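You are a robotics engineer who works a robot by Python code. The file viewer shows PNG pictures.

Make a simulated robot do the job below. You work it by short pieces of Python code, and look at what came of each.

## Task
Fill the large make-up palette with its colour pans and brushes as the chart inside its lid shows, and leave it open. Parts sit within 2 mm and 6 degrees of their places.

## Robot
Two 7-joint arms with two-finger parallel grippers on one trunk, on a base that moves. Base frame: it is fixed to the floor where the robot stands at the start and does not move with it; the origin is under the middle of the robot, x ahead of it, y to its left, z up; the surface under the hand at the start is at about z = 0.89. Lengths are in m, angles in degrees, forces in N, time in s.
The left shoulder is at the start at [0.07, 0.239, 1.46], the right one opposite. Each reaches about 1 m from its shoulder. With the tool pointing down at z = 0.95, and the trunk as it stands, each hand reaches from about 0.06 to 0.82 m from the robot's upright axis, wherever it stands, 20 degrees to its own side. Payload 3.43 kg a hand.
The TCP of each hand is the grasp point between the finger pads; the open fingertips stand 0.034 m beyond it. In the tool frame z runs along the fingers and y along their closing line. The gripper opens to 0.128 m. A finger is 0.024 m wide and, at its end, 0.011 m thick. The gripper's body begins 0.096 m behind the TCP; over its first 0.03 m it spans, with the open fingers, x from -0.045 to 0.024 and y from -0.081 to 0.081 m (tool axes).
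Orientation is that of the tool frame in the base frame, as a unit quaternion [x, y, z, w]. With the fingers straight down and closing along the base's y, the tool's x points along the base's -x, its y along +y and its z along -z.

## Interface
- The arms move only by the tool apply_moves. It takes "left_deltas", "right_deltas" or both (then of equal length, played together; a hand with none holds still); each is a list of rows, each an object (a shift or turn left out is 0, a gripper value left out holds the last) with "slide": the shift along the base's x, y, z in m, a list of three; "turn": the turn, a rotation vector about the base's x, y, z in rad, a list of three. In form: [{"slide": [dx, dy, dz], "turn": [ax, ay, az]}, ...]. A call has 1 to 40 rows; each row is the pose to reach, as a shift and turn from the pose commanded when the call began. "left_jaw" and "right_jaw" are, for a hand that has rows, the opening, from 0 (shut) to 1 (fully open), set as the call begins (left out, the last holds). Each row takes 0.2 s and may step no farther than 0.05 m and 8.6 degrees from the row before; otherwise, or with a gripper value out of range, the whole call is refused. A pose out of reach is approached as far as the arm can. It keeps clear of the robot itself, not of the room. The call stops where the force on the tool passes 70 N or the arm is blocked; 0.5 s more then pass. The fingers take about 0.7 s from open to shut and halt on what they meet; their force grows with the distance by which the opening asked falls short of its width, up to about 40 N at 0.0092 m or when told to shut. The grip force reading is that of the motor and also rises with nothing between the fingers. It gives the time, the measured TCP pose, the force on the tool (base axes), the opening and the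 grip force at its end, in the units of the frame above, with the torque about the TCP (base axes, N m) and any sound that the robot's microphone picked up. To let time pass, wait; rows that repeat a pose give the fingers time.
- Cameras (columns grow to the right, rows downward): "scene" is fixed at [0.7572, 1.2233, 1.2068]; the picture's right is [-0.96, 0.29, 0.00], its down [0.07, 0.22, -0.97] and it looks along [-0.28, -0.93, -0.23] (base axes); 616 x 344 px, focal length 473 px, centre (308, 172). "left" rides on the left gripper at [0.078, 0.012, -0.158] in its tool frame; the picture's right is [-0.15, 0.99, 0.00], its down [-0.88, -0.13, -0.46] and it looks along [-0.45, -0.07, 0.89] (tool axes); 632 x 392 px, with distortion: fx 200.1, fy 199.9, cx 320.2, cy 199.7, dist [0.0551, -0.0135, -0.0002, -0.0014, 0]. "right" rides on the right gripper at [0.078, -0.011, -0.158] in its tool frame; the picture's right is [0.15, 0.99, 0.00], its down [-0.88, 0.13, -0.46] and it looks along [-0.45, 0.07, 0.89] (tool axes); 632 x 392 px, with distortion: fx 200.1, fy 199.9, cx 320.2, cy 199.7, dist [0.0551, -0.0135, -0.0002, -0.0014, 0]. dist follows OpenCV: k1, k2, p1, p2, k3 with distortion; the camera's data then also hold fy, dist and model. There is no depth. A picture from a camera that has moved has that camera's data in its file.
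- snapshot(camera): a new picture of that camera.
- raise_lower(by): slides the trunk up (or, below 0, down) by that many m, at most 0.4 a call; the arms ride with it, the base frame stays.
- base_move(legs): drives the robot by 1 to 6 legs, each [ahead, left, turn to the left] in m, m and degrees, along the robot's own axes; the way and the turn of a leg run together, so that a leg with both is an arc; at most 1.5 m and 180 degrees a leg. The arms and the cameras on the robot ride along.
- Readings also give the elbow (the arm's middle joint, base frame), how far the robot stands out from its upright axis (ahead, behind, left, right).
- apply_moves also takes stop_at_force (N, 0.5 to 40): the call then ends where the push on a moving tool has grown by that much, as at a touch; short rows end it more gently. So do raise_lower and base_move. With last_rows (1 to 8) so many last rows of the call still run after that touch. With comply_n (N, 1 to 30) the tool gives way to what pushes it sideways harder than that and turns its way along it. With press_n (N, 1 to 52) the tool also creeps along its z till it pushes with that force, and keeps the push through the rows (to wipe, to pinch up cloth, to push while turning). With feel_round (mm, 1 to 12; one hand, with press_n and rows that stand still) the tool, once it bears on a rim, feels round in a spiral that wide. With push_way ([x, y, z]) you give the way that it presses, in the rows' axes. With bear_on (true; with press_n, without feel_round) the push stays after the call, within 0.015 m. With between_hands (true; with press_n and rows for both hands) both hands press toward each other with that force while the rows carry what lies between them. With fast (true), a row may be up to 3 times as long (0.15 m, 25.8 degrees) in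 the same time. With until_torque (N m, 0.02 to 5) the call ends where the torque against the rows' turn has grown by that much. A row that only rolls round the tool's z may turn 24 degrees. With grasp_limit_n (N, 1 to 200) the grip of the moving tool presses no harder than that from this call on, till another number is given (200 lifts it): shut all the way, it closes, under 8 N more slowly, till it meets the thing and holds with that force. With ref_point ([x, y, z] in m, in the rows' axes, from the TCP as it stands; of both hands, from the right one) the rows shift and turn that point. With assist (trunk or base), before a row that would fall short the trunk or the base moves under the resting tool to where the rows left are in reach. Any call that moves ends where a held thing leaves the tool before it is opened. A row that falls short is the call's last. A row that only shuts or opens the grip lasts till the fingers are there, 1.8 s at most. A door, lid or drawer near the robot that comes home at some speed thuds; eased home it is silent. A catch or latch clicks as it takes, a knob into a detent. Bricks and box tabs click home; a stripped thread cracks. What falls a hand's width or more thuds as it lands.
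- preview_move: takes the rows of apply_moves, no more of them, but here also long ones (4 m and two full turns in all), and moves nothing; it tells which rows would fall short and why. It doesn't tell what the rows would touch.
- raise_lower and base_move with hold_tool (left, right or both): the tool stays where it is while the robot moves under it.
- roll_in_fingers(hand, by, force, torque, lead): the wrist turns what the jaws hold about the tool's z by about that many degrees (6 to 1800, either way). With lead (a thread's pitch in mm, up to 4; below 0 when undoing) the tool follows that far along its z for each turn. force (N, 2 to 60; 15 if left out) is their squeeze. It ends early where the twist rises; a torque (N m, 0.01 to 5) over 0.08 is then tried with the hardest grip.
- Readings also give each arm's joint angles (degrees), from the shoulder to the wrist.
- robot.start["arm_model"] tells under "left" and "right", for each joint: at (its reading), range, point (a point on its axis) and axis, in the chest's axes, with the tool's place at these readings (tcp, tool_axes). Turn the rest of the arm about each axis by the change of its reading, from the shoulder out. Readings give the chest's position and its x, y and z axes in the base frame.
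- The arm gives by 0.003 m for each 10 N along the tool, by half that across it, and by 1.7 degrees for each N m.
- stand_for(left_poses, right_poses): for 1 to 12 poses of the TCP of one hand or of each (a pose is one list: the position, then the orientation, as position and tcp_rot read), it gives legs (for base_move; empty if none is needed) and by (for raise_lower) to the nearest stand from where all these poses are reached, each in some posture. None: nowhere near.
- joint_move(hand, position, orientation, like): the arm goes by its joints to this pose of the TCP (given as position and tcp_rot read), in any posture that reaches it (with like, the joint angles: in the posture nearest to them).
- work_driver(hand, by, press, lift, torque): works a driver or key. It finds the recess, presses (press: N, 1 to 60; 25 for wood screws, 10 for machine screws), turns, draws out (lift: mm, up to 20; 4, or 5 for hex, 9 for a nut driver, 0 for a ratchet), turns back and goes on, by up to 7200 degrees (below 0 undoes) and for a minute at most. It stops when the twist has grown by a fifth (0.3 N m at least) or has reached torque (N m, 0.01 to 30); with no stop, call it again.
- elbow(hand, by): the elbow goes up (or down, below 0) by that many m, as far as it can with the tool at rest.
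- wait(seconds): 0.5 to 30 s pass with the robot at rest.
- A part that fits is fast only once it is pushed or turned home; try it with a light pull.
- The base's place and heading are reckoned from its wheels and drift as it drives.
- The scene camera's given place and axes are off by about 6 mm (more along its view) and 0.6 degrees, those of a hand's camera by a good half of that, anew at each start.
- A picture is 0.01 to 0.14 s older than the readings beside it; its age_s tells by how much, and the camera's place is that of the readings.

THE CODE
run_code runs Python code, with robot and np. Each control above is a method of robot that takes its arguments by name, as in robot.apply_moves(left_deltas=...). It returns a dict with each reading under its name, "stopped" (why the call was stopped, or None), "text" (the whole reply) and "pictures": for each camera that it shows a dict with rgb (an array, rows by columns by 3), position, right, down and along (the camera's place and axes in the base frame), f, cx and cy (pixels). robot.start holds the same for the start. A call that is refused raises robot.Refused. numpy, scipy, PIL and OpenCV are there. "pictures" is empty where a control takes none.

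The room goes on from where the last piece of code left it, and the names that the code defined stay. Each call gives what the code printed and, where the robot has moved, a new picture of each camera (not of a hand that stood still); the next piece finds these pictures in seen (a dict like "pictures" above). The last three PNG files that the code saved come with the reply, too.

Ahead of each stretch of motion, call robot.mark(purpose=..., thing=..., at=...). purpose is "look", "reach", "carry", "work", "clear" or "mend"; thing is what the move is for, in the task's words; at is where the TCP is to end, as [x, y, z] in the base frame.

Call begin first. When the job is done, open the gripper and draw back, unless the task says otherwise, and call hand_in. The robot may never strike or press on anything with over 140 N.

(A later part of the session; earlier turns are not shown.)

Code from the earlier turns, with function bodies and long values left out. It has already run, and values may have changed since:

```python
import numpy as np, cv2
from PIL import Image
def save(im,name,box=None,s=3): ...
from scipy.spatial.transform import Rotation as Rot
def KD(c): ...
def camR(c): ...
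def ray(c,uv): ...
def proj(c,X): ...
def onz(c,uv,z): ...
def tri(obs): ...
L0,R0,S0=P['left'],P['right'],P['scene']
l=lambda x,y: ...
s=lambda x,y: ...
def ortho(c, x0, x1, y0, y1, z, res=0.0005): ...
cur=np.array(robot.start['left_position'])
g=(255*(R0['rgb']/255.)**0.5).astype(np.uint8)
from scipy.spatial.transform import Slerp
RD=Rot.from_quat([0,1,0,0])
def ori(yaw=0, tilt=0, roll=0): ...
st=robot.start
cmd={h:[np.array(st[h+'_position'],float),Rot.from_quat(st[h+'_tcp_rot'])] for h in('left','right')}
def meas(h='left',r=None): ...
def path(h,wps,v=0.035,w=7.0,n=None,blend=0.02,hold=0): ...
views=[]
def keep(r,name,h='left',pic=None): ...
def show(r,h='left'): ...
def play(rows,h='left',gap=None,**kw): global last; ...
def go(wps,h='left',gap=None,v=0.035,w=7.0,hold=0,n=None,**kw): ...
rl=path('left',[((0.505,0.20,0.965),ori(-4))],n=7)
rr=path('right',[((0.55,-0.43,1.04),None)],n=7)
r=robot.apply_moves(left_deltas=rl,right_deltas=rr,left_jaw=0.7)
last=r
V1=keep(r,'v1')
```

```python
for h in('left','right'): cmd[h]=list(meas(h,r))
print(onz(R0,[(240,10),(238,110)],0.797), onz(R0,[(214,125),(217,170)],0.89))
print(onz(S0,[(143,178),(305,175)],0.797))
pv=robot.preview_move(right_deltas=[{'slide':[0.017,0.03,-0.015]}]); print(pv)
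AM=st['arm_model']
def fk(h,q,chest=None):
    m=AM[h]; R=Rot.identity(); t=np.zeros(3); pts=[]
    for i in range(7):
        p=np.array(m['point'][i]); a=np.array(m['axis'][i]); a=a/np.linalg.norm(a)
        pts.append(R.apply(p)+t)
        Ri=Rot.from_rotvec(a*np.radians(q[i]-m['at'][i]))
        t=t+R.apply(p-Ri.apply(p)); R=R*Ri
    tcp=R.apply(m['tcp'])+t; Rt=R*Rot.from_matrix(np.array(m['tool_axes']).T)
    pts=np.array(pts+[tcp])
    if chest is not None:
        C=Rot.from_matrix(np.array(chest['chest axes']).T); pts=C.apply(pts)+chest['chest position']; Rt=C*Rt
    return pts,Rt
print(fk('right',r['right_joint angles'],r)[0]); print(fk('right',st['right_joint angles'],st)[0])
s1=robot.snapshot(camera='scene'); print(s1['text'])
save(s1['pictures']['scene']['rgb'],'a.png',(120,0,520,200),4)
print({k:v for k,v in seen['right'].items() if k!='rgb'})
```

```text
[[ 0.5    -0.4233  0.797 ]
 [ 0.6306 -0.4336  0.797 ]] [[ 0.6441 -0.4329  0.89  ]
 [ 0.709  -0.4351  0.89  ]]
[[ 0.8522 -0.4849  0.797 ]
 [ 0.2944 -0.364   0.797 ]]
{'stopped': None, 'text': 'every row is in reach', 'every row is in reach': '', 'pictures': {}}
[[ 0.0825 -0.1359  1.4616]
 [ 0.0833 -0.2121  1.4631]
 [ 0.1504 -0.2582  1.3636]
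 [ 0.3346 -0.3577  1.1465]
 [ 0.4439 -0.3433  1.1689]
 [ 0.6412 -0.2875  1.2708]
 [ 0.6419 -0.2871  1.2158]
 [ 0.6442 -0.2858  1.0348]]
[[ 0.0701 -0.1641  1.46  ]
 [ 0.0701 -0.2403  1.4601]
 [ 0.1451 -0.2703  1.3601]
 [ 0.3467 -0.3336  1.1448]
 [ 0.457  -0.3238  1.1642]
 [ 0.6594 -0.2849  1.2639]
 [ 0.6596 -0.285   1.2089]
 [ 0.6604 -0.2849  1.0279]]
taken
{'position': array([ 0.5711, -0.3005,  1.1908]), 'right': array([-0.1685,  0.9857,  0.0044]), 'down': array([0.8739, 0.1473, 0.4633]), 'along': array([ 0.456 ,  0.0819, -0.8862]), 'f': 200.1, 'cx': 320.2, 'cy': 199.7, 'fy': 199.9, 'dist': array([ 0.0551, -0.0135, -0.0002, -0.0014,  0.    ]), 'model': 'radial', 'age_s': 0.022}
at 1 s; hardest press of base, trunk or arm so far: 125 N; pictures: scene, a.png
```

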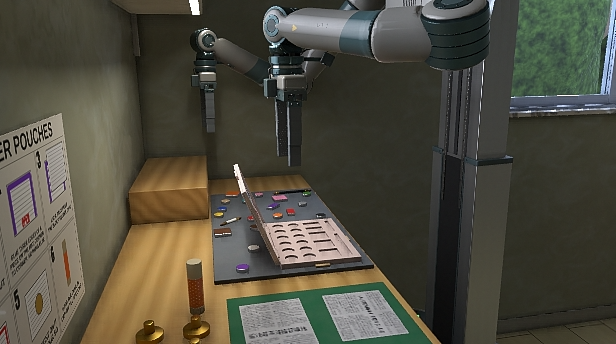

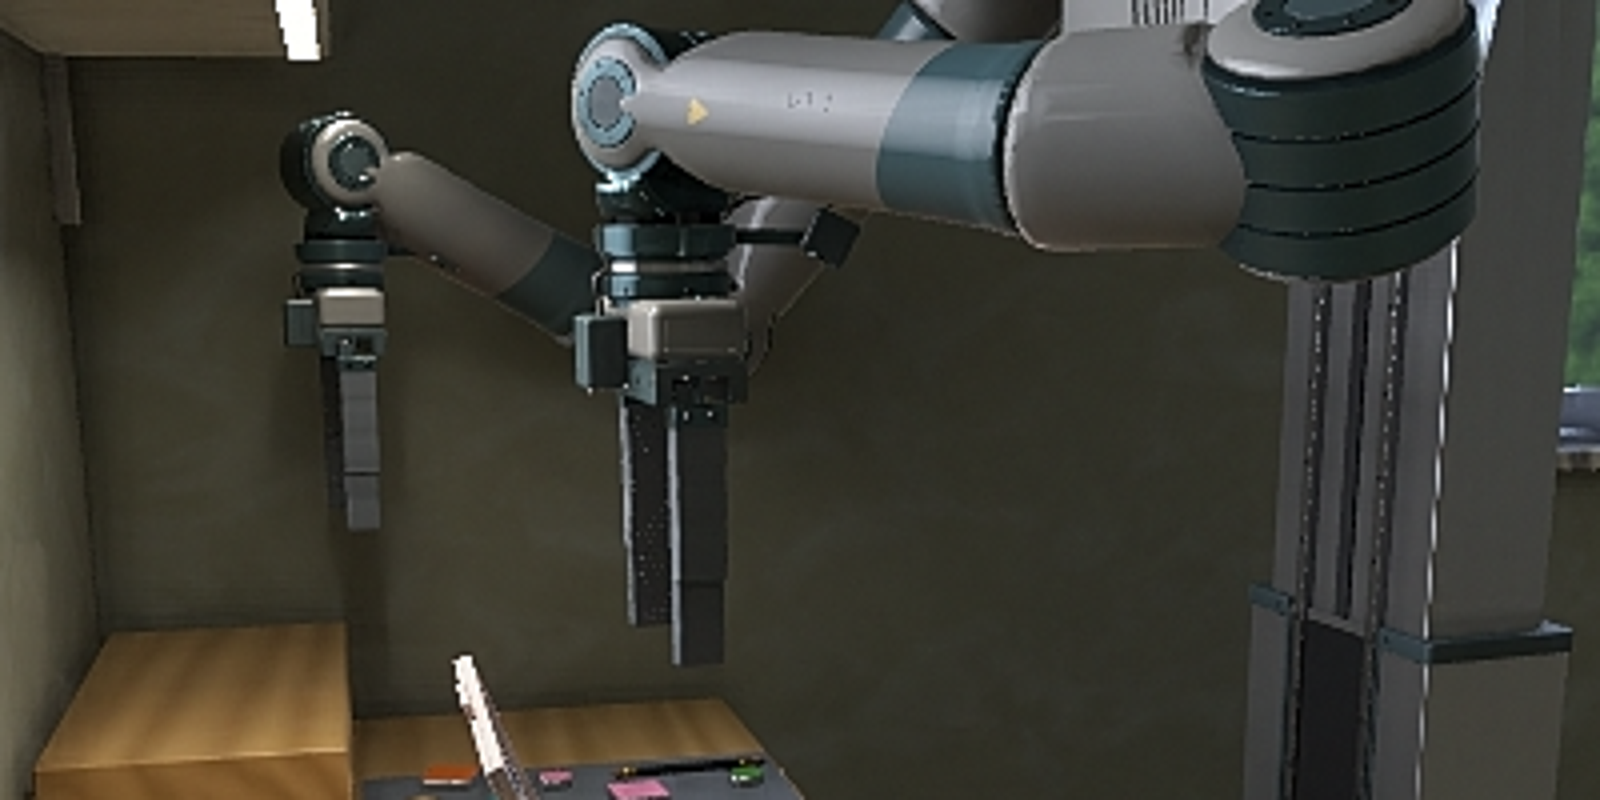

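```python
def jac(h,q):
    p0,R0_=fk(h,q); J=np.zeros((6,7))
    for i in range(7):
        dq=np.array(q,float); dq[i]+=0.01; p,R=fk(h,dq)
        J[:3,i]=(p[-1]-p0[-1])/np.radians(0.01); J[3:,i]=(R*R0_.inv()).as_rotvec()/np.radians(0.01)
    return J
for h in('left','right'):
    q0=np.array(st[h+'_joint angles']);q1=np.array(r[h+'_joint angles'])
    J=jac(h,(q0+q1)/2); N=np.linalg.svd(J)[2][-1]
    print(h,'dq',q1-q0,'null',N,'comp',N@(q1-q0),'dp',fk(h,q1)[0][-1]-fk(h,q0)[0][-1])
q1=np.array(r['right_joint angles'])
for qg in ([5,6,0,95,0,-60,0],[0,6,0,90,0,-70,0],[-10,6,0,105,0,-70,0],[-10,7,0,110,0,-75,0]):
    print('goal',qg)
    for u in np.linspace(0,1,6):
        pts,R=fk('right',q1+(np.array(qg)-q1)*u,st)
        print('  ',u.round(1),'elbow',pts[3],'wrist',pts[5],'tcp',pts[7],'z',R.apply([0,0,1]))
```

```text
left dq [-0.7 -2.8 -1.6  1.2 -2.3 -0.8  2.8] null [-0.4853 -0.1699  0.6976  0.0002 -0.2215 -0.4054 -0.1887] comp 0.005136140674870385 dp [-0.0087 -0.0265 -0.0128]
right dq [-3.   7.  -2.3  6.9  9.4  0.   3.6] null [ 0.0873  0.3546 -0.5108 -0.      0.5992  0.1903  0.4589] comp 10.678884273737685 dp [-0.0277 -0.0271  0.0056]
goal [5, 6, 0, 95, 0, -60, 0]
   0.0 elbow [ 0.3217 -0.3826  1.1422] wrist [ 0.6283 -0.3179  1.2695] tcp [ 0.6327 -0.3119  1.0336] z [ 0.0188  0.0254 -0.9995]
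   0.2 elbow [ 0.2917 -0.3635  1.1132] wrist [ 0.6064 -0.309   1.2243] tcp [ 0.6452 -0.2983  0.9918] z [ 0.1646  0.0452 -0.9853]
   0.4 elbow [ 0.2579 -0.3442  1.0879] wrist [ 0.5802 -0.3014  1.1809] tcp [ 0.652  -0.2914  0.9563] z [ 0.3041  0.0424 -0.9517]
   0.6 elbow [ 0.2209 -0.3246  1.0667] wrist [ 0.5498 -0.295   1.1395] tcp [ 0.6519 -0.2909  0.9268] z [ 0.4325  0.0173 -0.9015]
   0.8 elbow [ 0.1813 -0.3049  1.0501] wrist [ 0.5154 -0.2897  1.1007] tcp [ 0.6442 -0.2962  0.9031] z [ 0.5461 -0.0273 -0.8373]
   1.0 elbow [ 0.1397 -0.285   1.0385] wrist [ 0.4769 -0.2854  1.0648] tcp [ 0.6285 -0.3056  0.885 ] z [ 0.6423 -0.0857 -0.7616]
goal [0, 6, 0, 90, 0, -70, 0]
   0.0 elbow [ 0.3217 -0.3826  1.1422] wrist [ 0.6283 -0.3179  1.2695] tcp [ 0.6327 -0.3119  1.0336] z [ 0.0188  0.0254 -0.9995]
   0.2 elbow [ 0.2856 -0.3635  1.1094] wrist [ 0.6042 -0.3109  1.2098] tcp [ 0.6272 -0.3023  0.975 ] z [ 0.0977  0.0365 -0.9946]
   0.4 elbow [ 0.2448 -0.3442  1.0816] wrist [ 0.5731 -0.3046  1.1523] tcp [ 0.6135 -0.298   0.9198] z [ 0.1714  0.0279 -0.9848]
   0.6 elbow [ 0.2001 -0.3246  1.0594] wrist [ 0.5351 -0.2988  1.0978] tcp [ 0.5912 -0.2986  0.8685] z [ 0.2376  0.0006 -0.9714]
   0.8 elbow [ 0.1524 -0.3049  1.0434] wrist [ 0.4904 -0.2935  1.0472] tcp [ 0.5599 -0.3035  0.8219] z [ 0.2947 -0.0428 -0.9546]
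   1.0 elbow [ 0.1027 -0.285   1.034 ] wrist [ 0.4393 -0.2885  1.0015] tcp [ 0.52   -0.3116  0.7809] z [ 0.3419 -0.0983 -0.9346]
goal [-10, 6, 0, 105, 0, -70, 0]
   0.0 elbow [ 0.3217 -0.3826  1.1422] wrist [ 0.6283 -0.3179  1.2695] tcp [ 0.6327 -0.3119  1.0336] z [ 0.0188  0.0254 -0.9995]
   0.2 elbow [ 0.2732 -0.3635  1.1021] wrist [ 0.5894 -0.3053  1.2071] tcp [ 0.6155 -0.2956  0.9727] z [ 0.1109  0.0409 -0.993 ]
   0.4 elbow [ 0.218  -0.3442  1.0703] wrist [ 0.5427 -0.2953  1.1512] tcp [ 0.5899 -0.2859  0.9201] z [ 0.2001  0.04   -0.979 ]
   0.6 elbow [ 0.1575 -0.3246  1.048 ] wrist [ 0.4892 -0.2878  1.1028] tcp [ 0.5562 -0.2833  0.8765] z [ 0.2839  0.0188 -0.9587]
   0.8 elbow [ 0.0936 -0.3049  1.036 ] wrist [ 0.4301 -0.2825  1.0626] tcp [ 0.5148 -0.2881  0.8424] z [ 0.3591 -0.0237 -0.933 ]
   1.0 elbow [ 0.0282 -0.285   1.0348] wrist [ 0.3664 -0.2792  1.0313] tcp [ 0.4662 -0.2994  0.8184] z [ 0.4233 -0.0857 -0.9019]
goal [-10, 7, 0, 110, 0, -75, 0]
   0.0 elbow [ 0.3217 -0.3826  1.1422] wrist [ 0.6283 -0.3179  1.2695] tcp [ 0.6327 -0.3119  1.0336] z [ 0.0188  0.0254 -0.9995]
   0.2 elbow [ 0.273  -0.365   1.1025] wrist [ 0.5872 -0.305   1.2124] tcp [ 0.6131 -0.2966  0.978 ] z [ 0.11    0.0353 -0.9933]
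   0.4 elbow [ 0.2178 -0.3471  1.071 ] wrist [ 0.5392 -0.2952  1.1625] tcp [ 0.5861 -0.2879  0.9313] z [ 0.1989  0.0312 -0.9795]
   0.6 elbow [ 0.1574 -0.329   1.0489] wrist [ 0.4855 -0.2884  1.1202] tcp [ 0.5522 -0.2864  0.8939] z [ 0.2829  0.0084 -0.9591]
   0.8 elbow [ 0.0937 -0.3108  1.0369] wrist [ 0.4272 -0.2842  1.0864] tcp [ 0.5118 -0.2926  0.8662] z [ 0.3587 -0.0355 -0.9328]
   1.0 elbow [ 0.0284 -0.2924  1.0357] wrist [ 0.3655 -0.2822  1.0613] tcp [ 0.4654 -0.3057  0.8488] z [ 0.4236 -0.0999 -0.9003]
at 1 s; hardest press of base, trunk or arm so far: 125 N; pictures: none, as the robot has not moved
```

```python
def simrows(h,q,rows,chest=st,sub=6):
    q=np.array(q,float); P0,R0_=fk(h,q,chest); p0=P0[-1]; C=Rot.from_matrix(np.array(chest['chest axes']).T)
    lo,hi=np.array(AM[h]['range']).T; lo=np.minimum(lo,q);hi=np.maximum(hi,q); out=[]
    for row in rows:
        pt=p0+np.array(row.get('slide',[0,0,0])); Rt=Rot.from_rotvec(row.get('turn',[0,0,0]))*R0_
        for k in range(sub+3):
            P_,R_=fk(h,q,chest); e=np.r_[C.inv().apply(pt-P_[-1]),C.inv().apply((Rt*R_.inv()).as_rotvec())]/max(1,sub-k)
            J=jac(h,q); free=np.ones(7,bool)
            for it in range(3):
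                Jf=J*free; dq=np.degrees(Jf.T@np.linalg.solve(Jf@Jf.T+1e-5*np.eye(6),e))
                bad=((q+dq<lo)|(q+dq>hi))&free
                if not bad.any(): break
                free&=~bad
            q=np.clip(q+dq,lo,hi)
        P_,R_=fk(h,q,chest); out.append((q.copy(),P_,np.linalg.norm(P_[-1]-pt)))
    return out
pR=cmd['right'][0]
for wps in ([(pR+(0.015,0.05,-0.015),ori(0,-12)),(pR+(-0.18,0.02,-0.03),ori(0,-55))],
            [(pR+(0.015,0.05,-0.015),ori(0,-12)),(pR+(-0.10,0.05,-0.04),ori(0,-40)),(pR+(-0.22,0.02,-0.06),ori(0,-50))]):
    rows=path('right',wps); print(len(rows))
    for q,P_,e in simrows('right',q1,rows): print(np.round(q),'elbow',P_[3],'wrist',P_[5],'tcp',P_[7],round(e,4))
```

```text
9
[  33.   20.  -15.   91.   28. -113.   16.] elbow [ 0.3152 -0.3757  1.1342] wrist [ 0.6187 -0.303   1.2644] tcp [ 0.6371 -0.2972  1.0292] 0.0
[  30.   18.  -16.   95.   24. -107.   18.] elbow [ 0.3016 -0.3613  1.119 ] wrist [ 0.5998 -0.273   1.2518] tcp [ 0.6459 -0.2679  1.0204] 0.0
[  23.   19.  -15.  104.   21. -103.   20.] elbow [ 0.2603 -0.3709  1.0977] wrist [ 0.5497 -0.2707  1.241 ] tcp [ 0.623  -0.2657  1.0167] 0.0
[ 16.  21. -14. 113.  19. -97.  21.] elbow [ 0.2091 -0.3854  1.0803] wrist [ 0.4926 -0.2754  1.2283] tcp [ 0.592  -0.2705  1.0143] 0.0
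[  8.  23. -13. 120.  16. -90.  22.] elbow [ 0.154  -0.3976  1.0692] wrist [ 0.4369 -0.2802  1.2126] tcp [ 0.5611 -0.2752  1.0119] 0.0
[ -1.  24. -11. 126.  11. -82.  23.] elbow [ 0.0951 -0.4064  1.0647] wrist [ 0.383 -0.285  1.194] tcp [ 0.5301 -0.28    1.0096] 0.0
[-10.  24. -10. 130.   7. -71.  24.] elbow [ 0.0334 -0.4105  1.0673] wrist [ 0.3311 -0.2897  1.1728] tcp [ 0.4991 -0.2848  1.0072] 0.0
[-19.  24.  -8. 132.   1. -59.  25.] elbow [-0.0287 -0.4079  1.077 ] wrist [ 0.2816 -0.2945  1.1493] tcp [ 0.4682 -0.2895  1.0048] 0.0
[-24.  23.  -6. 132.  -1. -52.  25.] elbow [-0.0588 -0.4034  1.0841] wrist [ 0.2579 -0.2969  1.1368] tcp [ 0.4527 -0.2919  1.0036] 0.0
11
[  33.   20.  -15.   91.   28. -113.   16.] elbow [ 0.3155 -0.3761  1.1346] wrist [ 0.6192 -0.3038  1.2647] tcp [ 0.6368 -0.298   1.0294] 0.0
[  30.   18.  -16.   95.   24. -108.   18.] elbow [ 0.3027 -0.3625  1.1201] wrist [ 0.6013 -0.2754  1.2529] tcp [ 0.6452 -0.2702  1.0211] 0.0
[  24.   18.  -16.  102.   21. -103.   20.] elbow [ 0.2679 -0.3664  1.1001] wrist [ 0.5593 -0.2669  1.24  ] tcp [ 0.629  -0.2619  1.0145] 0.0
[ 17.  20. -15. 110.  18. -98.  21.] elbow [ 0.2217 -0.3769  1.082 ] wrist [ 0.5078 -0.2669  1.2249] tcp [ 0.6024 -0.2619  1.0088] 0.0
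[ 10.  21. -15. 117.  15. -91.  23.] elbow [ 0.1725 -0.3857  1.069 ] wrist [ 0.4574 -0.2669  1.2071] tcp [ 0.5759 -0.2619  1.003 ] 0.0
[  3.  22. -14. 122.  10. -83.  24.] elbow [ 0.1205 -0.3919  1.0612] wrist [ 0.4086 -0.2669  1.1867] tcp [ 0.5493 -0.2619  0.9972] 0.0
[ -5.  23. -13. 126.   7. -75.  24.] elbow [ 0.0704 -0.3973  1.0602] wrist [ 0.3644 -0.2698  1.1681] tcp [ 0.5211 -0.2648  0.9917] 0.0
[-11.  24. -12. 129.   4. -70.  25.] elbow [ 0.0257 -0.4054  1.0659] wrist [ 0.3256 -0.2775  1.1557] tcp [ 0.4901 -0.2726  0.9865] 0.0
[-18.  24. -10. 131.   2. -63.  26.] elbow [-0.0195 -0.4111  1.0762] wrist [ 0.2872 -0.2853  1.143 ] tcp [ 0.4591 -0.2803  0.9813] 0.0
[-25.  25.  -9. 132.  -1. -56.  27.] elbow [-0.0643 -0.4138  1.0907] wrist [ 0.2491 -0.293   1.1299] tcp [ 0.4282 -0.288   0.9762] 0.0
[-28.  24.  -8. 133.  -2. -52.  27.] elbow [-0.0863 -0.4137  1.0994] wrist [ 0.2302 -0.2969  1.1232] tcp [ 0.4127 -0.2919  0.9736] 0.0
at 1 s; hardest press of base, trunk or arm so far: 125 N; pictures: none, as the robot has not moved
```

```python
qg=np.array([-5,7,-2,125,0,-65,3.])
for u in np.linspace(0,1,11):
    pts,R=fk('right',q1+(qg-q1)*u,st)
    tips=[pts[7]+R.apply([0,sg*0.081,0.034]) for sg in(1,-1)]
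    print('  ',u.round(1),'elbow',pts[3],'wrist',pts[5],'tcp',pts[7],'tips',tips[0],tips[1])
print(R.as_quat())
```

```text
0.0 elbow [ 0.3217 -0.3826  1.1422] wrist [ 0.6283 -0.3179  1.2695] tcp [ 0.6327 -0.3119  1.0336] tips [ 0.6322 -0.2301  1.0017] [ 0.6345 -0.392   0.9976]
   0.1 elbow [ 0.3012 -0.3737  1.1234] wrist [ 0.6068 -0.3068  1.2518] tcp [ 0.6333 -0.2982  1.0175] tips [ 0.6345 -0.216   0.9864] [ 0.6398 -0.3778  0.981 ]
   0.2 elbow [ 0.2792 -0.3648  1.106 ] wrist [ 0.5841 -0.2971  1.2358] tcp [ 0.6326 -0.2859  1.0051] tips [ 0.6356 -0.2034  0.975 ] [ 0.6436 -0.3651  0.9688]
   0.3 elbow [ 0.2558 -0.3557  1.0903] wrist [ 0.5602 -0.2887  1.2215] tcp [ 0.6304 -0.2754  0.9966] tips [ 0.6355 -0.1927  0.9674] [ 0.6455 -0.3543  0.961 ]
   0.4 elbow [ 0.2312 -0.3466  1.0763] wrist [ 0.5354 -0.2816  1.209 ] tcp [ 0.6267 -0.267   0.9919] tips [ 0.6341 -0.1842  0.9636] [ 0.6455 -0.3457  0.9576]
   0.5 elbow [ 0.2055 -0.3375  1.0641] wrist [ 0.5097 -0.2757  1.1982] tcp [ 0.6213 -0.261   0.9908] tips [ 0.6313 -0.1781  0.9634] [ 0.6434 -0.3396  0.9585]
   0.6 elbow [ 0.1788 -0.3283  1.0538] wrist [ 0.4833 -0.2709  1.1892] tcp [ 0.6142 -0.2575  0.9933] tips [ 0.627  -0.1748  0.9666] [ 0.639  -0.3363  0.9635]
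   0.7 elbow [ 0.1512 -0.3191  1.0456] wrist [ 0.4563 -0.2671  1.182 ] tcp [ 0.6052 -0.2565  0.9992] tips [ 0.6212 -0.1741  0.9731] [ 0.6321 -0.3358  0.9727]
   0.8 elbow [ 0.1231 -0.3099  1.0394] wrist [ 0.4288 -0.2643  1.1766] tcp [ 0.5943 -0.2581  1.0083] tips [ 0.6136 -0.1763  0.9826] [ 0.6226 -0.338   0.9856]
   0.9 elbow [ 0.0944 -0.3006  1.0354] wrist [ 0.401  -0.2622  1.1729] tcp [ 0.5813 -0.2621  1.0205] tips [ 0.6041 -0.1812  0.995 ] [ 0.6104 -0.3429  1.0022]
   1.0 elbow [ 0.0655 -0.2913  1.0335] wrist [ 0.373  -0.2609  1.171 ] tcp [ 0.5661 -0.2682  1.0356] tips [ 0.5927 -0.1885  1.01  ] [ 0.5952 -0.35    1.0223]
[-0.0242  0.8867 -0.0301  0.4608]
at 1 s; hardest press of base, trunk or arm so far: 125 N; pictures: none, as the robot has not moved
```

```python
qg=np.array([-20,6,2,131,0,-54,0.])
ok=True
for u in np.linspace(0,1,11):
    pts,R=fk('right',q1+(qg-q1)*u,st)
    tips=[pts[7]+R.apply([0,sg*0.081,0.034]) for sg in(1,-1)]
    print('  ',u.round(1),'elbow',pts[3],'tcp',pts[7],'tips',tips[0],tips[1])
    if u>0.15 and (min(t[2] for t in tips)<0.915 or min(t[1] for t in tips)<-0.395): ok=False
print(ok)
if ok:
    robot.mark(purpose='mend',thing='right arm, off the side wall',at=[float(x) for x in pts[7]])
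    r=robot.joint_move(hand='right',position=[float(x) for x in pts[7]],orientation=[float(x) for x in R.as_quat()],like=[float(x) for x in qg]); last=r
    print(r['text'])
    for h in('left','right'): cmd[h]=list(meas(h,r))
```

```text
0.0 elbow [ 0.3217 -0.3826  1.1422] tcp [ 0.6327 -0.3119  1.0336] tips [ 0.6322 -0.2301  1.0017] [ 0.6345 -0.392   0.9976]
   0.1 elbow [ 0.2924 -0.3732  1.1173] tcp [ 0.6274 -0.2962  1.0076] tips [ 0.6284 -0.2138  0.9773] [ 0.6344 -0.3755  0.9704]
   0.2 elbow [ 0.2606 -0.3638  1.0953] tcp [ 0.6198 -0.2828  0.987 ] tips [ 0.6225 -0.1998  0.9583] [ 0.6317 -0.3613  0.9494]
   0.3 elbow [ 0.2265 -0.3542  1.0765] tcp [ 0.6099 -0.2721  0.9719] tips [ 0.6147 -0.1887  0.9447] [ 0.6262 -0.35    0.9347]
   0.4 elbow [ 0.1905 -0.3446  1.0611] tcp [ 0.5978 -0.2646  0.9622] tips [ 0.605  -0.181   0.9362] [ 0.6179 -0.3421  0.9263]
   0.5 elbow [ 0.1528 -0.335   1.0493] tcp [ 0.5834 -0.2605  0.9579] tips [ 0.5935 -0.1769  0.9328] [ 0.6069 -0.3381  0.9241]
   0.6 elbow [ 0.114  -0.3253  1.0412] tcp [ 0.5669 -0.2601  0.9588] tips [ 0.5802 -0.1768  0.9342] [ 0.5929 -0.3382  0.928 ]
   0.7 elbow [ 0.0744 -0.3155  1.0371] tcp [ 0.5482 -0.2631  0.9647] tips [ 0.5649 -0.1804  0.9402] [ 0.576  -0.342   0.9379]
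   0.8 elbow [ 0.0345 -0.3058  1.037 ] tcp [ 0.5272 -0.2693  0.9755] tips [ 0.5476 -0.1876  0.9506] [ 0.5562 -0.3493  0.9536]
   0.9 elbow [-0.0055 -0.296   1.0408] tcp [ 0.5041 -0.2781  0.9911] tips [ 0.5284 -0.1977  0.9653] [ 0.5334 -0.3594  0.975 ]
   1.0 elbow [-0.0449 -0.2861  1.0487] tcp [ 0.479  -0.2888  1.0113] tips [ 0.5073 -0.2102  0.984 ] [ 0.5078 -0.3712  1.0019]
True
time: 2.5
left_position: [0.5273, 0.2762, 1.0524]
left_tcp_rot: [0.008, 1.0, 0.0, -0.003]
left_force: [-0.3, -0.3, -0.6]
left_wrist_torque: [0.0, -0.02, 0.01]
left_finger_gap: 0.09
left_finger_force: 0.0
left_joint angles: [49.5, 48.6, -62.3, 112.6, 64.7, -95.4, 55.4]
left_elbow: [0.3111, 0.5408, 1.2712]
right_position: [0.6518, -0.2796, 1.0312]
right_tcp_rot: [-0.008, 1.0, 0.011, 0.006]
right_force: [-0.1, 0.4, 0.7]
right_wrist_torque: [0.0, 0.01, 0.0]
right_finger_gap: 0.128
right_finger_force: 0.1
right_joint angles: [35.8, 16.8, -15.6, 86.6, 26.6, -115.8, 15.2]
right_elbow: [0.3371, -0.3538, 1.1452]
the right forearm leant on something, up to 72 N
trunk travel left (down, up): [-0.94, 0.0]
robot x, y, heading: [0.0009, -0.0021, 0.1]
stands out: [0.701, 0.299, 0.625, 0.428]
chest position: [0.0061, -0.0017, 1.459]
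chest axes: [[1.0, 0.001, -0.0046], [-0.001, 1.0, -0.0001], [0.0046, 0.0002, 1.0]]
hardest press of base, trunk or arm so far: 125 N
stops so far: 2
stopped (right hand): the arm was blocked (forearm on something outside); the commanded pose is now the measured one
at 3 s; hardest press of base, trunk or arm so far: 125 N; pictures: scene, right, left
```

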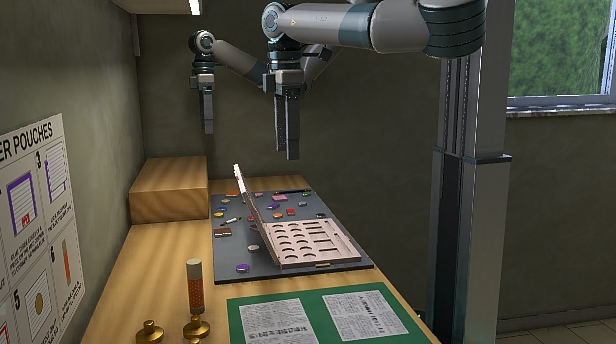

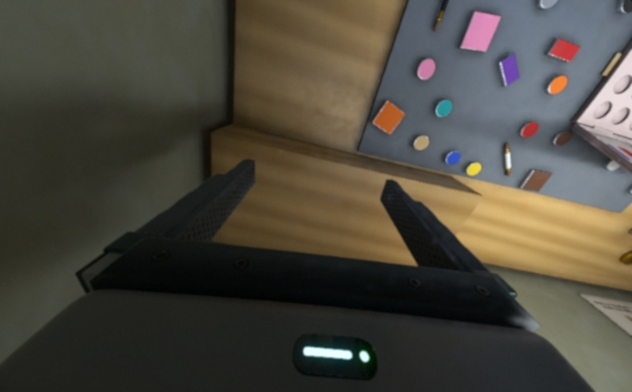

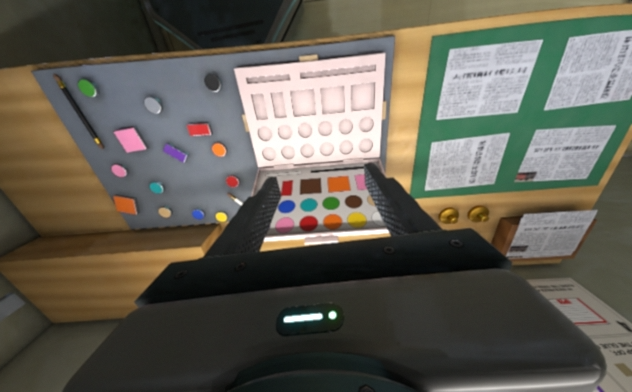

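```python
q1=np.array(r['right_joint angles']); pR=cmd['right'][0]
wps=[(pR+(0.02,0.10,-0.02),ori(0,-12))]
rows=path('right',wps,v=0.025)
sim=simrows('right',q1,rows,r)
for q,P_,e in sim: print(np.round(q),'elbow',P_[3],'tcp',P_[7],round(e,4))
ey=[fk('right',q1,r)[0][3,1]]+[P_[3,1] for q,P_,e in sim]
if np.all(np.diff(ey)>0):
    robot.mark(purpose='mend',thing='right arm, off the side wall',at=[float(x) for x in wps[0][0]])
    r=play(rows,'right'); print(r['text'])
```

```text
[  35.   16.  -16.   87.   26. -115.   16.] elbow [ 0.3362 -0.3514  1.1398] tcp [ 0.6482 -0.2704  1.0309] 0.0
[  35.   15.  -17.   88.   24. -113.   17.] elbow [ 0.3339 -0.3402  1.1343] tcp [ 0.6522 -0.2504  1.0269] 0.0
[  34.   13.  -19.   89.   22. -111.   19.] elbow [ 0.3316 -0.3289  1.1293] tcp [ 0.6562 -0.2304  1.0229] 0.0
[  34.   12.  -20.   90.   20. -109.   20.] elbow [ 0.3293 -0.3175  1.1247] tcp [ 0.6602 -0.2104  1.0189] 0.0
[  33.   10.  -21.   90.   18. -107.   22.] elbow [ 0.3271 -0.3059  1.1206] tcp [ 0.6642 -0.1904  1.0149] 0.0
[  33.    9.  -22.   90.   17. -106.   23.] elbow [ 0.326  -0.3001  1.1187] tcp [ 0.6662 -0.1804  1.0129] 0.0
right t 5.0 pos [ 0.67   -0.1809  1.0123] err mm [-1.8 -1.3  1.1] rot err [ 0.23 -0.05  0.02] F [-0.7, 1.3, -0.2] gap 0.128 gf 0.1 stopped None
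time: 5.0
left_position: [0.5263, 0.2783, 1.053]
left_tcp_rot: [0.008, 1.0, -0.001, -0.003]
left_force: [0.0, -0.8, -0.1]
left_wrist_torque: [0.0, 0.0, 0.04]
left_finger_gap: 0.09
left_finger_force: 0.0
left_joint angles: [49.5, 48.5, -62.3, 112.6, 64.7, -95.4, 55.4]
left_elbow: [0.3106, 0.5413, 1.2717]
right_position: [0.67, -0.1809, 1.0123]
right_tcp_rot: [0.0, 0.995, 0.002, 0.105]
right_force: [-0.7, 1.3, -0.2]
right_wrist_torque: [0.0, -0.02, -0.02]
right_finger_gap: 0.128
right_finger_force: 0.1
right_joint angles: [32.7, 9.7, -21.7, 90.5, 16.9, -105.9, 22.5]
right_elbow: [0.3273, -0.3003, 1.1216]
right joints allow a turn about the tool's z of: [110.0, -230.0]
trunk travel left (down, up): [-0.94, 0.0]
robot x, y, heading: [-0.0035, 0.0003, 0.2]
stands out: [0.693, 0.299, 0.625, 0.371]
chest position: [0.0061, -0.0005, 1.4614]
chest axes: [[1.0, 0.0016, -0.0038], [-0.0016, 1.0, -0.0007], [0.0038, 0.0007, 1.0]]
hardest press of base, trunk or arm so far: 125 N
stops so far: 2
at 5 s; hardest press of base, trunk or arm so far: 125 N; pictures: scene, right
```

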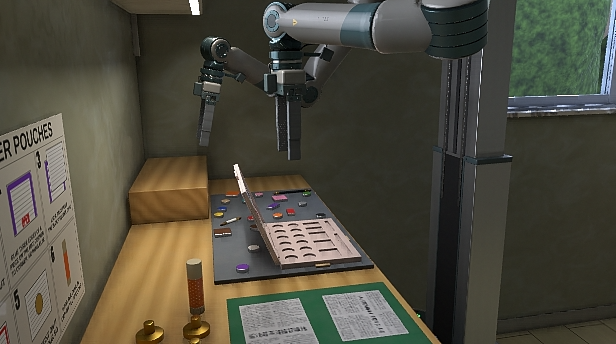

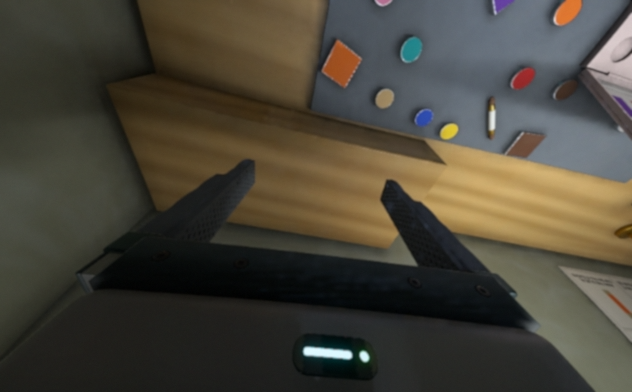

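```python
RA=keep(r,'r_ease','right',pic=seen['right'])
q1=np.array(r['right_joint angles'])
qg=np.array([-20,6,2,133,0,-56,0.])
ok=True
for u in np.linspace(0,1,11):
    pts,R=fk('right',q1+(qg-q1)*u,r)
    tips=[pts[7]+R.apply([0,sg*0.081,0.034]) for sg in(1,-1)]
    print('  ',u.round(1),'elbow',pts[3],'tcp',pts[7],'tips',tips[0],tips[1])
    if (min(t[2] for t in tips)<0.91 or min(t[1] for t in tips)<-0.385): ok=False
print(ok)
if ok:
    robot.mark(purpose='mend',thing='right arm, off the side wall',at=[float(x) for x in pts[7]])
    r=robot.joint_move(hand='right',position=[float(x) for x in pts[7]],orientation=[float(x) for x in R.as_quat()],like=[float(x) for x in qg]); last=r
    print(r['text'])
    for h in('left','right'): cmd[h]=list(meas(h,r))
```

```text
0.0 elbow [ 0.3255 -0.3006  1.1212] tcp [ 0.6657 -0.1815  1.0173] tips [ 0.6728 -0.1004  0.9844] [ 0.673  -0.2624  0.9838]
   0.1 elbow [ 0.2937 -0.2992  1.0993] tcp [ 0.6542 -0.1776  1.0001] tips [ 0.6619 -0.095   0.9711] [ 0.6658 -0.2568  0.964 ]
   0.2 elbow [ 0.2599 -0.2978  1.0803] tcp [ 0.6411 -0.1773  0.987 ] tips [ 0.6499 -0.0937  0.9613] [ 0.6567 -0.2551  0.9495]
   0.3 elbow [ 0.2245 -0.2964  1.0645] tcp [ 0.6266 -0.1807  0.9779] tips [ 0.6367 -0.0966  0.9548] [ 0.6456 -0.2576  0.9401]
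   0.4 elbow [ 0.1877 -0.295   1.052 ] tcp [ 0.6104 -0.1879  0.9728] tips [ 0.6223 -0.1035  0.9515] [ 0.6325 -0.2644  0.9357]
   0.5 elbow [ 0.1498 -0.2936  1.0428] tcp [ 0.5925 -0.1987  0.9714] tips [ 0.6066 -0.1143  0.9512] [ 0.6171 -0.2753  0.9363]
   0.6 elbow [ 0.1112 -0.2922  1.0372] tcp [ 0.5728 -0.2126  0.974 ] tips [ 0.5894 -0.1287  0.954 ] [ 0.5994 -0.2899  0.9419]
   0.7 elbow [ 0.0722 -0.2909  1.0351] tcp [ 0.5513 -0.2292  0.9804] tips [ 0.5706 -0.1461  0.9598] [ 0.5793 -0.3077  0.9524]
   0.8 elbow [ 0.033  -0.2895  1.0366] tcp [ 0.528  -0.2478  0.9909] tips [ 0.5501 -0.1657  0.9688] [ 0.5568 -0.3276  0.9681]
   0.9 elbow [-0.0059 -0.2882  1.0417] tcp [ 0.5029 -0.2675  1.0055] tips [ 0.5281 -0.187   0.9812] [ 0.532  -0.3487  0.9889]
   1.0 elbow [-0.0442 -0.2868  1.0504] tcp [ 0.4764 -0.2874  1.0244] tips [ 0.5046 -0.2088  0.9971] [ 0.5053 -0.3698  1.0149]
True
time: 8.2
left_position: [0.5263, 0.2783, 1.0532]
left_tcp_rot: [0.008, 1.0, -0.001, -0.003]
left_force: [0.0, -0.3, -0.4]
left_wrist_torque: [-0.04, 0.03, -0.01]
left_finger_gap: 0.09
left_finger_force: 0.1
left_joint angles: [49.5, 48.4, -62.3, 112.1, 64.7, -95.3, 55.1]
left_elbow: [0.31, 0.5368, 1.2721]
right_position: [0.4761, -0.2878, 1.0247]
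right_tcp_rot: [-0.028, 0.878, -0.048, 0.475]
right_force: [0.3, 0.0, 0.8]
right_wrist_torque: [0.03, 0.0, 0.0]
right_finger_gap: 0.128
right_finger_force: 0.0
right_joint angles: [-20.1, 6.5, 2.0, 133.6, 0.2, -56.5, 0.4]
right_elbow: [-0.0447, -0.2901, 1.0493]
trunk travel left (down, up): [-0.94, 0.0]
robot x, y, heading: [-0.0035, 0.0003, 0.2]
stands out: [0.582, 0.299, 0.624, 0.368]
chest position: [0.0019, -0.0008, 1.4602]
chest axes: [[1.0, 0.0016, -0.0021], [-0.0016, 1.0, -0.0007], [0.0021, 0.0007, 1.0]]
hardest press of base, trunk or arm so far: 125 N
stops so far: 2
at 8 s; hardest press of base, trunk or arm so far: 125 N; pictures: scene, right
```

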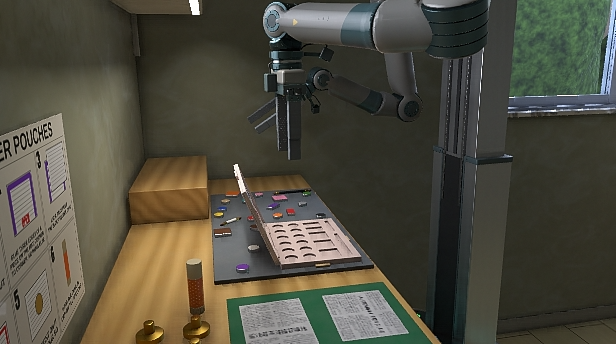

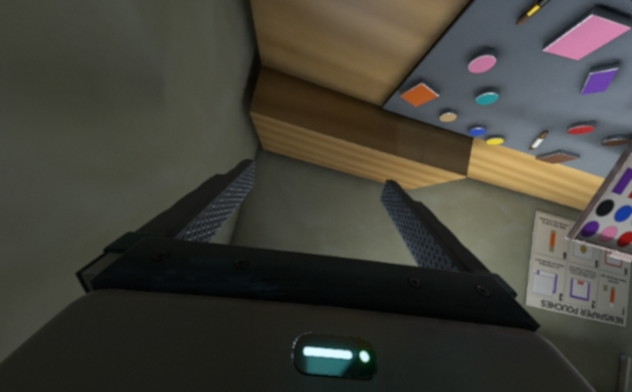

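```python
RB=keep(r,'r_park','right',pic=seen['right'])
def snap(name,h='left'):
    s_=robot.snapshot(camera=h); return keep(last,name,h,pic=s_['pictures'][h])
V0=snap('v0')
robot.mark(purpose='reach',thing='orange round colour pan',at=[0.508,0.08,0.842])
r=go([((0.50,0.205,0.945),ori(-4))],gap=0.075)
V1=snap('v1')
for c in views:
    if c['hand']=='left': print(c['name'],c['tR'].inv().apply(c['position']-c['tp']),(c['tR'].inv()*Rot.from_matrix(camR(c))).as_rotvec(degrees=True),c['age_s'])
save(V1['rgb'],'a.png',(130,0,530,270),4)
```

```text
left t 10.4 pos [0.5008 0.2027 0.9446] err mm [ 0.8 -2.3 -0.4] rot err [ 0.23 -0.12  0.33] F [-0.1, -0.5, -0.8] gap 0.075 gf 0.0 stopped None
start [ 0.075   0.0128 -0.1585] [-19.9352 -23.1941  96.3388] 0.047
v0 [ 0.0769  0.0095 -0.1575] [-20.169  -23.2222  96.2915] 0.033
v1 [ 0.0786  0.0122 -0.1583] [-19.9239 -23.3395  96.4343] 0.017
at 10 s; hardest press of base, trunk or arm so far: 125 N; pictures: scene, left, a.png
```

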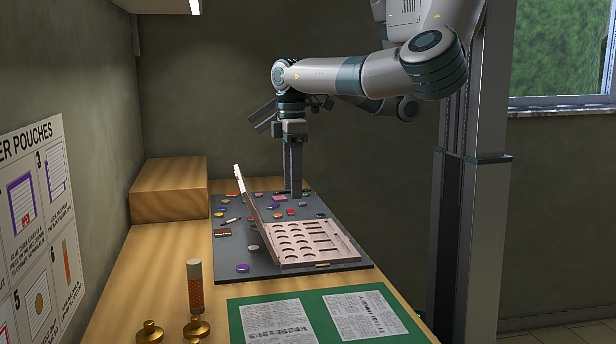

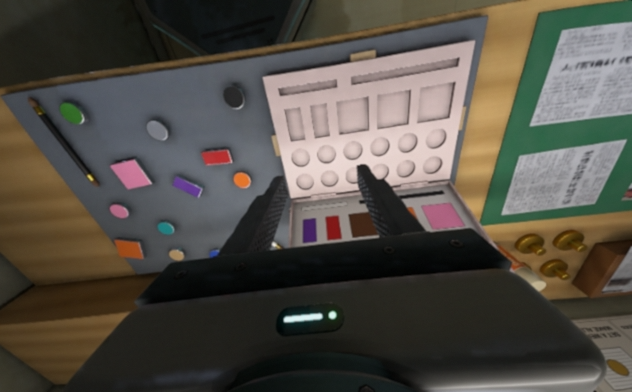

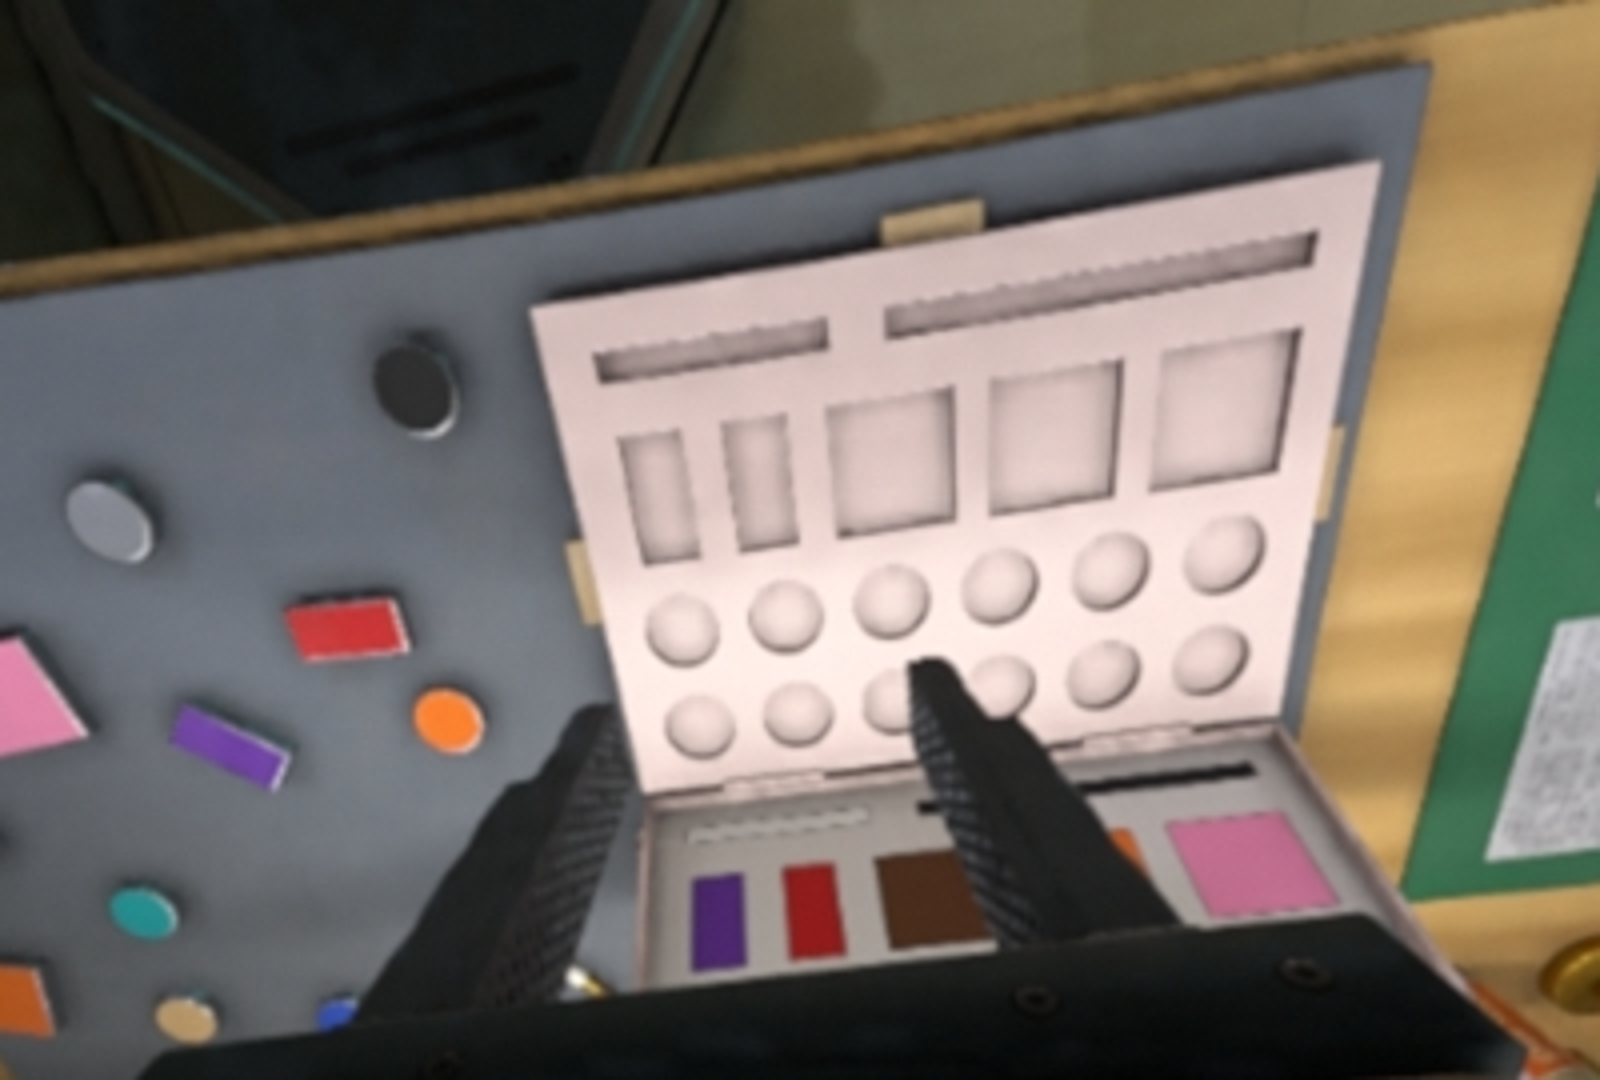

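```python
def grid_img(im,x0,x1,y0,y1,res,step=0.01):
    im=im.copy()
    for x in np.arange(np.ceil(x0/step)*step,x1,step):
        v=int(round((x1-x)/res)); cv2.line(im,(0,v),(12,v),(255,255,0),1); cv2.putText(im,'%.2f'%x,(14,v+4),0,0.35,(255,255,0),1)
    for y in np.arange(np.ceil(y0/step)*step,y1,step):
        u=int(round((y1-y)/res)); cv2.line(im,(u,0),(u,12),(255,255,0),1); cv2.putText(im,'%.2f'%y,(u-14,24),0,0.35,(255,255,0),1)
    return im
def ov(c,x0,x1,y0,y1,z,name,res=0.0002,lo=0,hi=255):
    im=ortho(c,x0,x1,y0,y1,z,res); im=np.clip((im.astype(float)-lo)*255/(hi-lo),0,255).astype(np.uint8)
    Image.fromarray(grid_img(im,x0,x1,y0,y1,res)).save(name)
ov(V1,0.37,0.59,0.12,0.42,0.815,'a.png',lo=80)
ov(V1,0.37,0.59,-0.16,0.14,0.812,'b.png')
```

```text
at 10 s; hardest press of base, trunk or arm so far: 125 N; pictures: a.png, b.png
```

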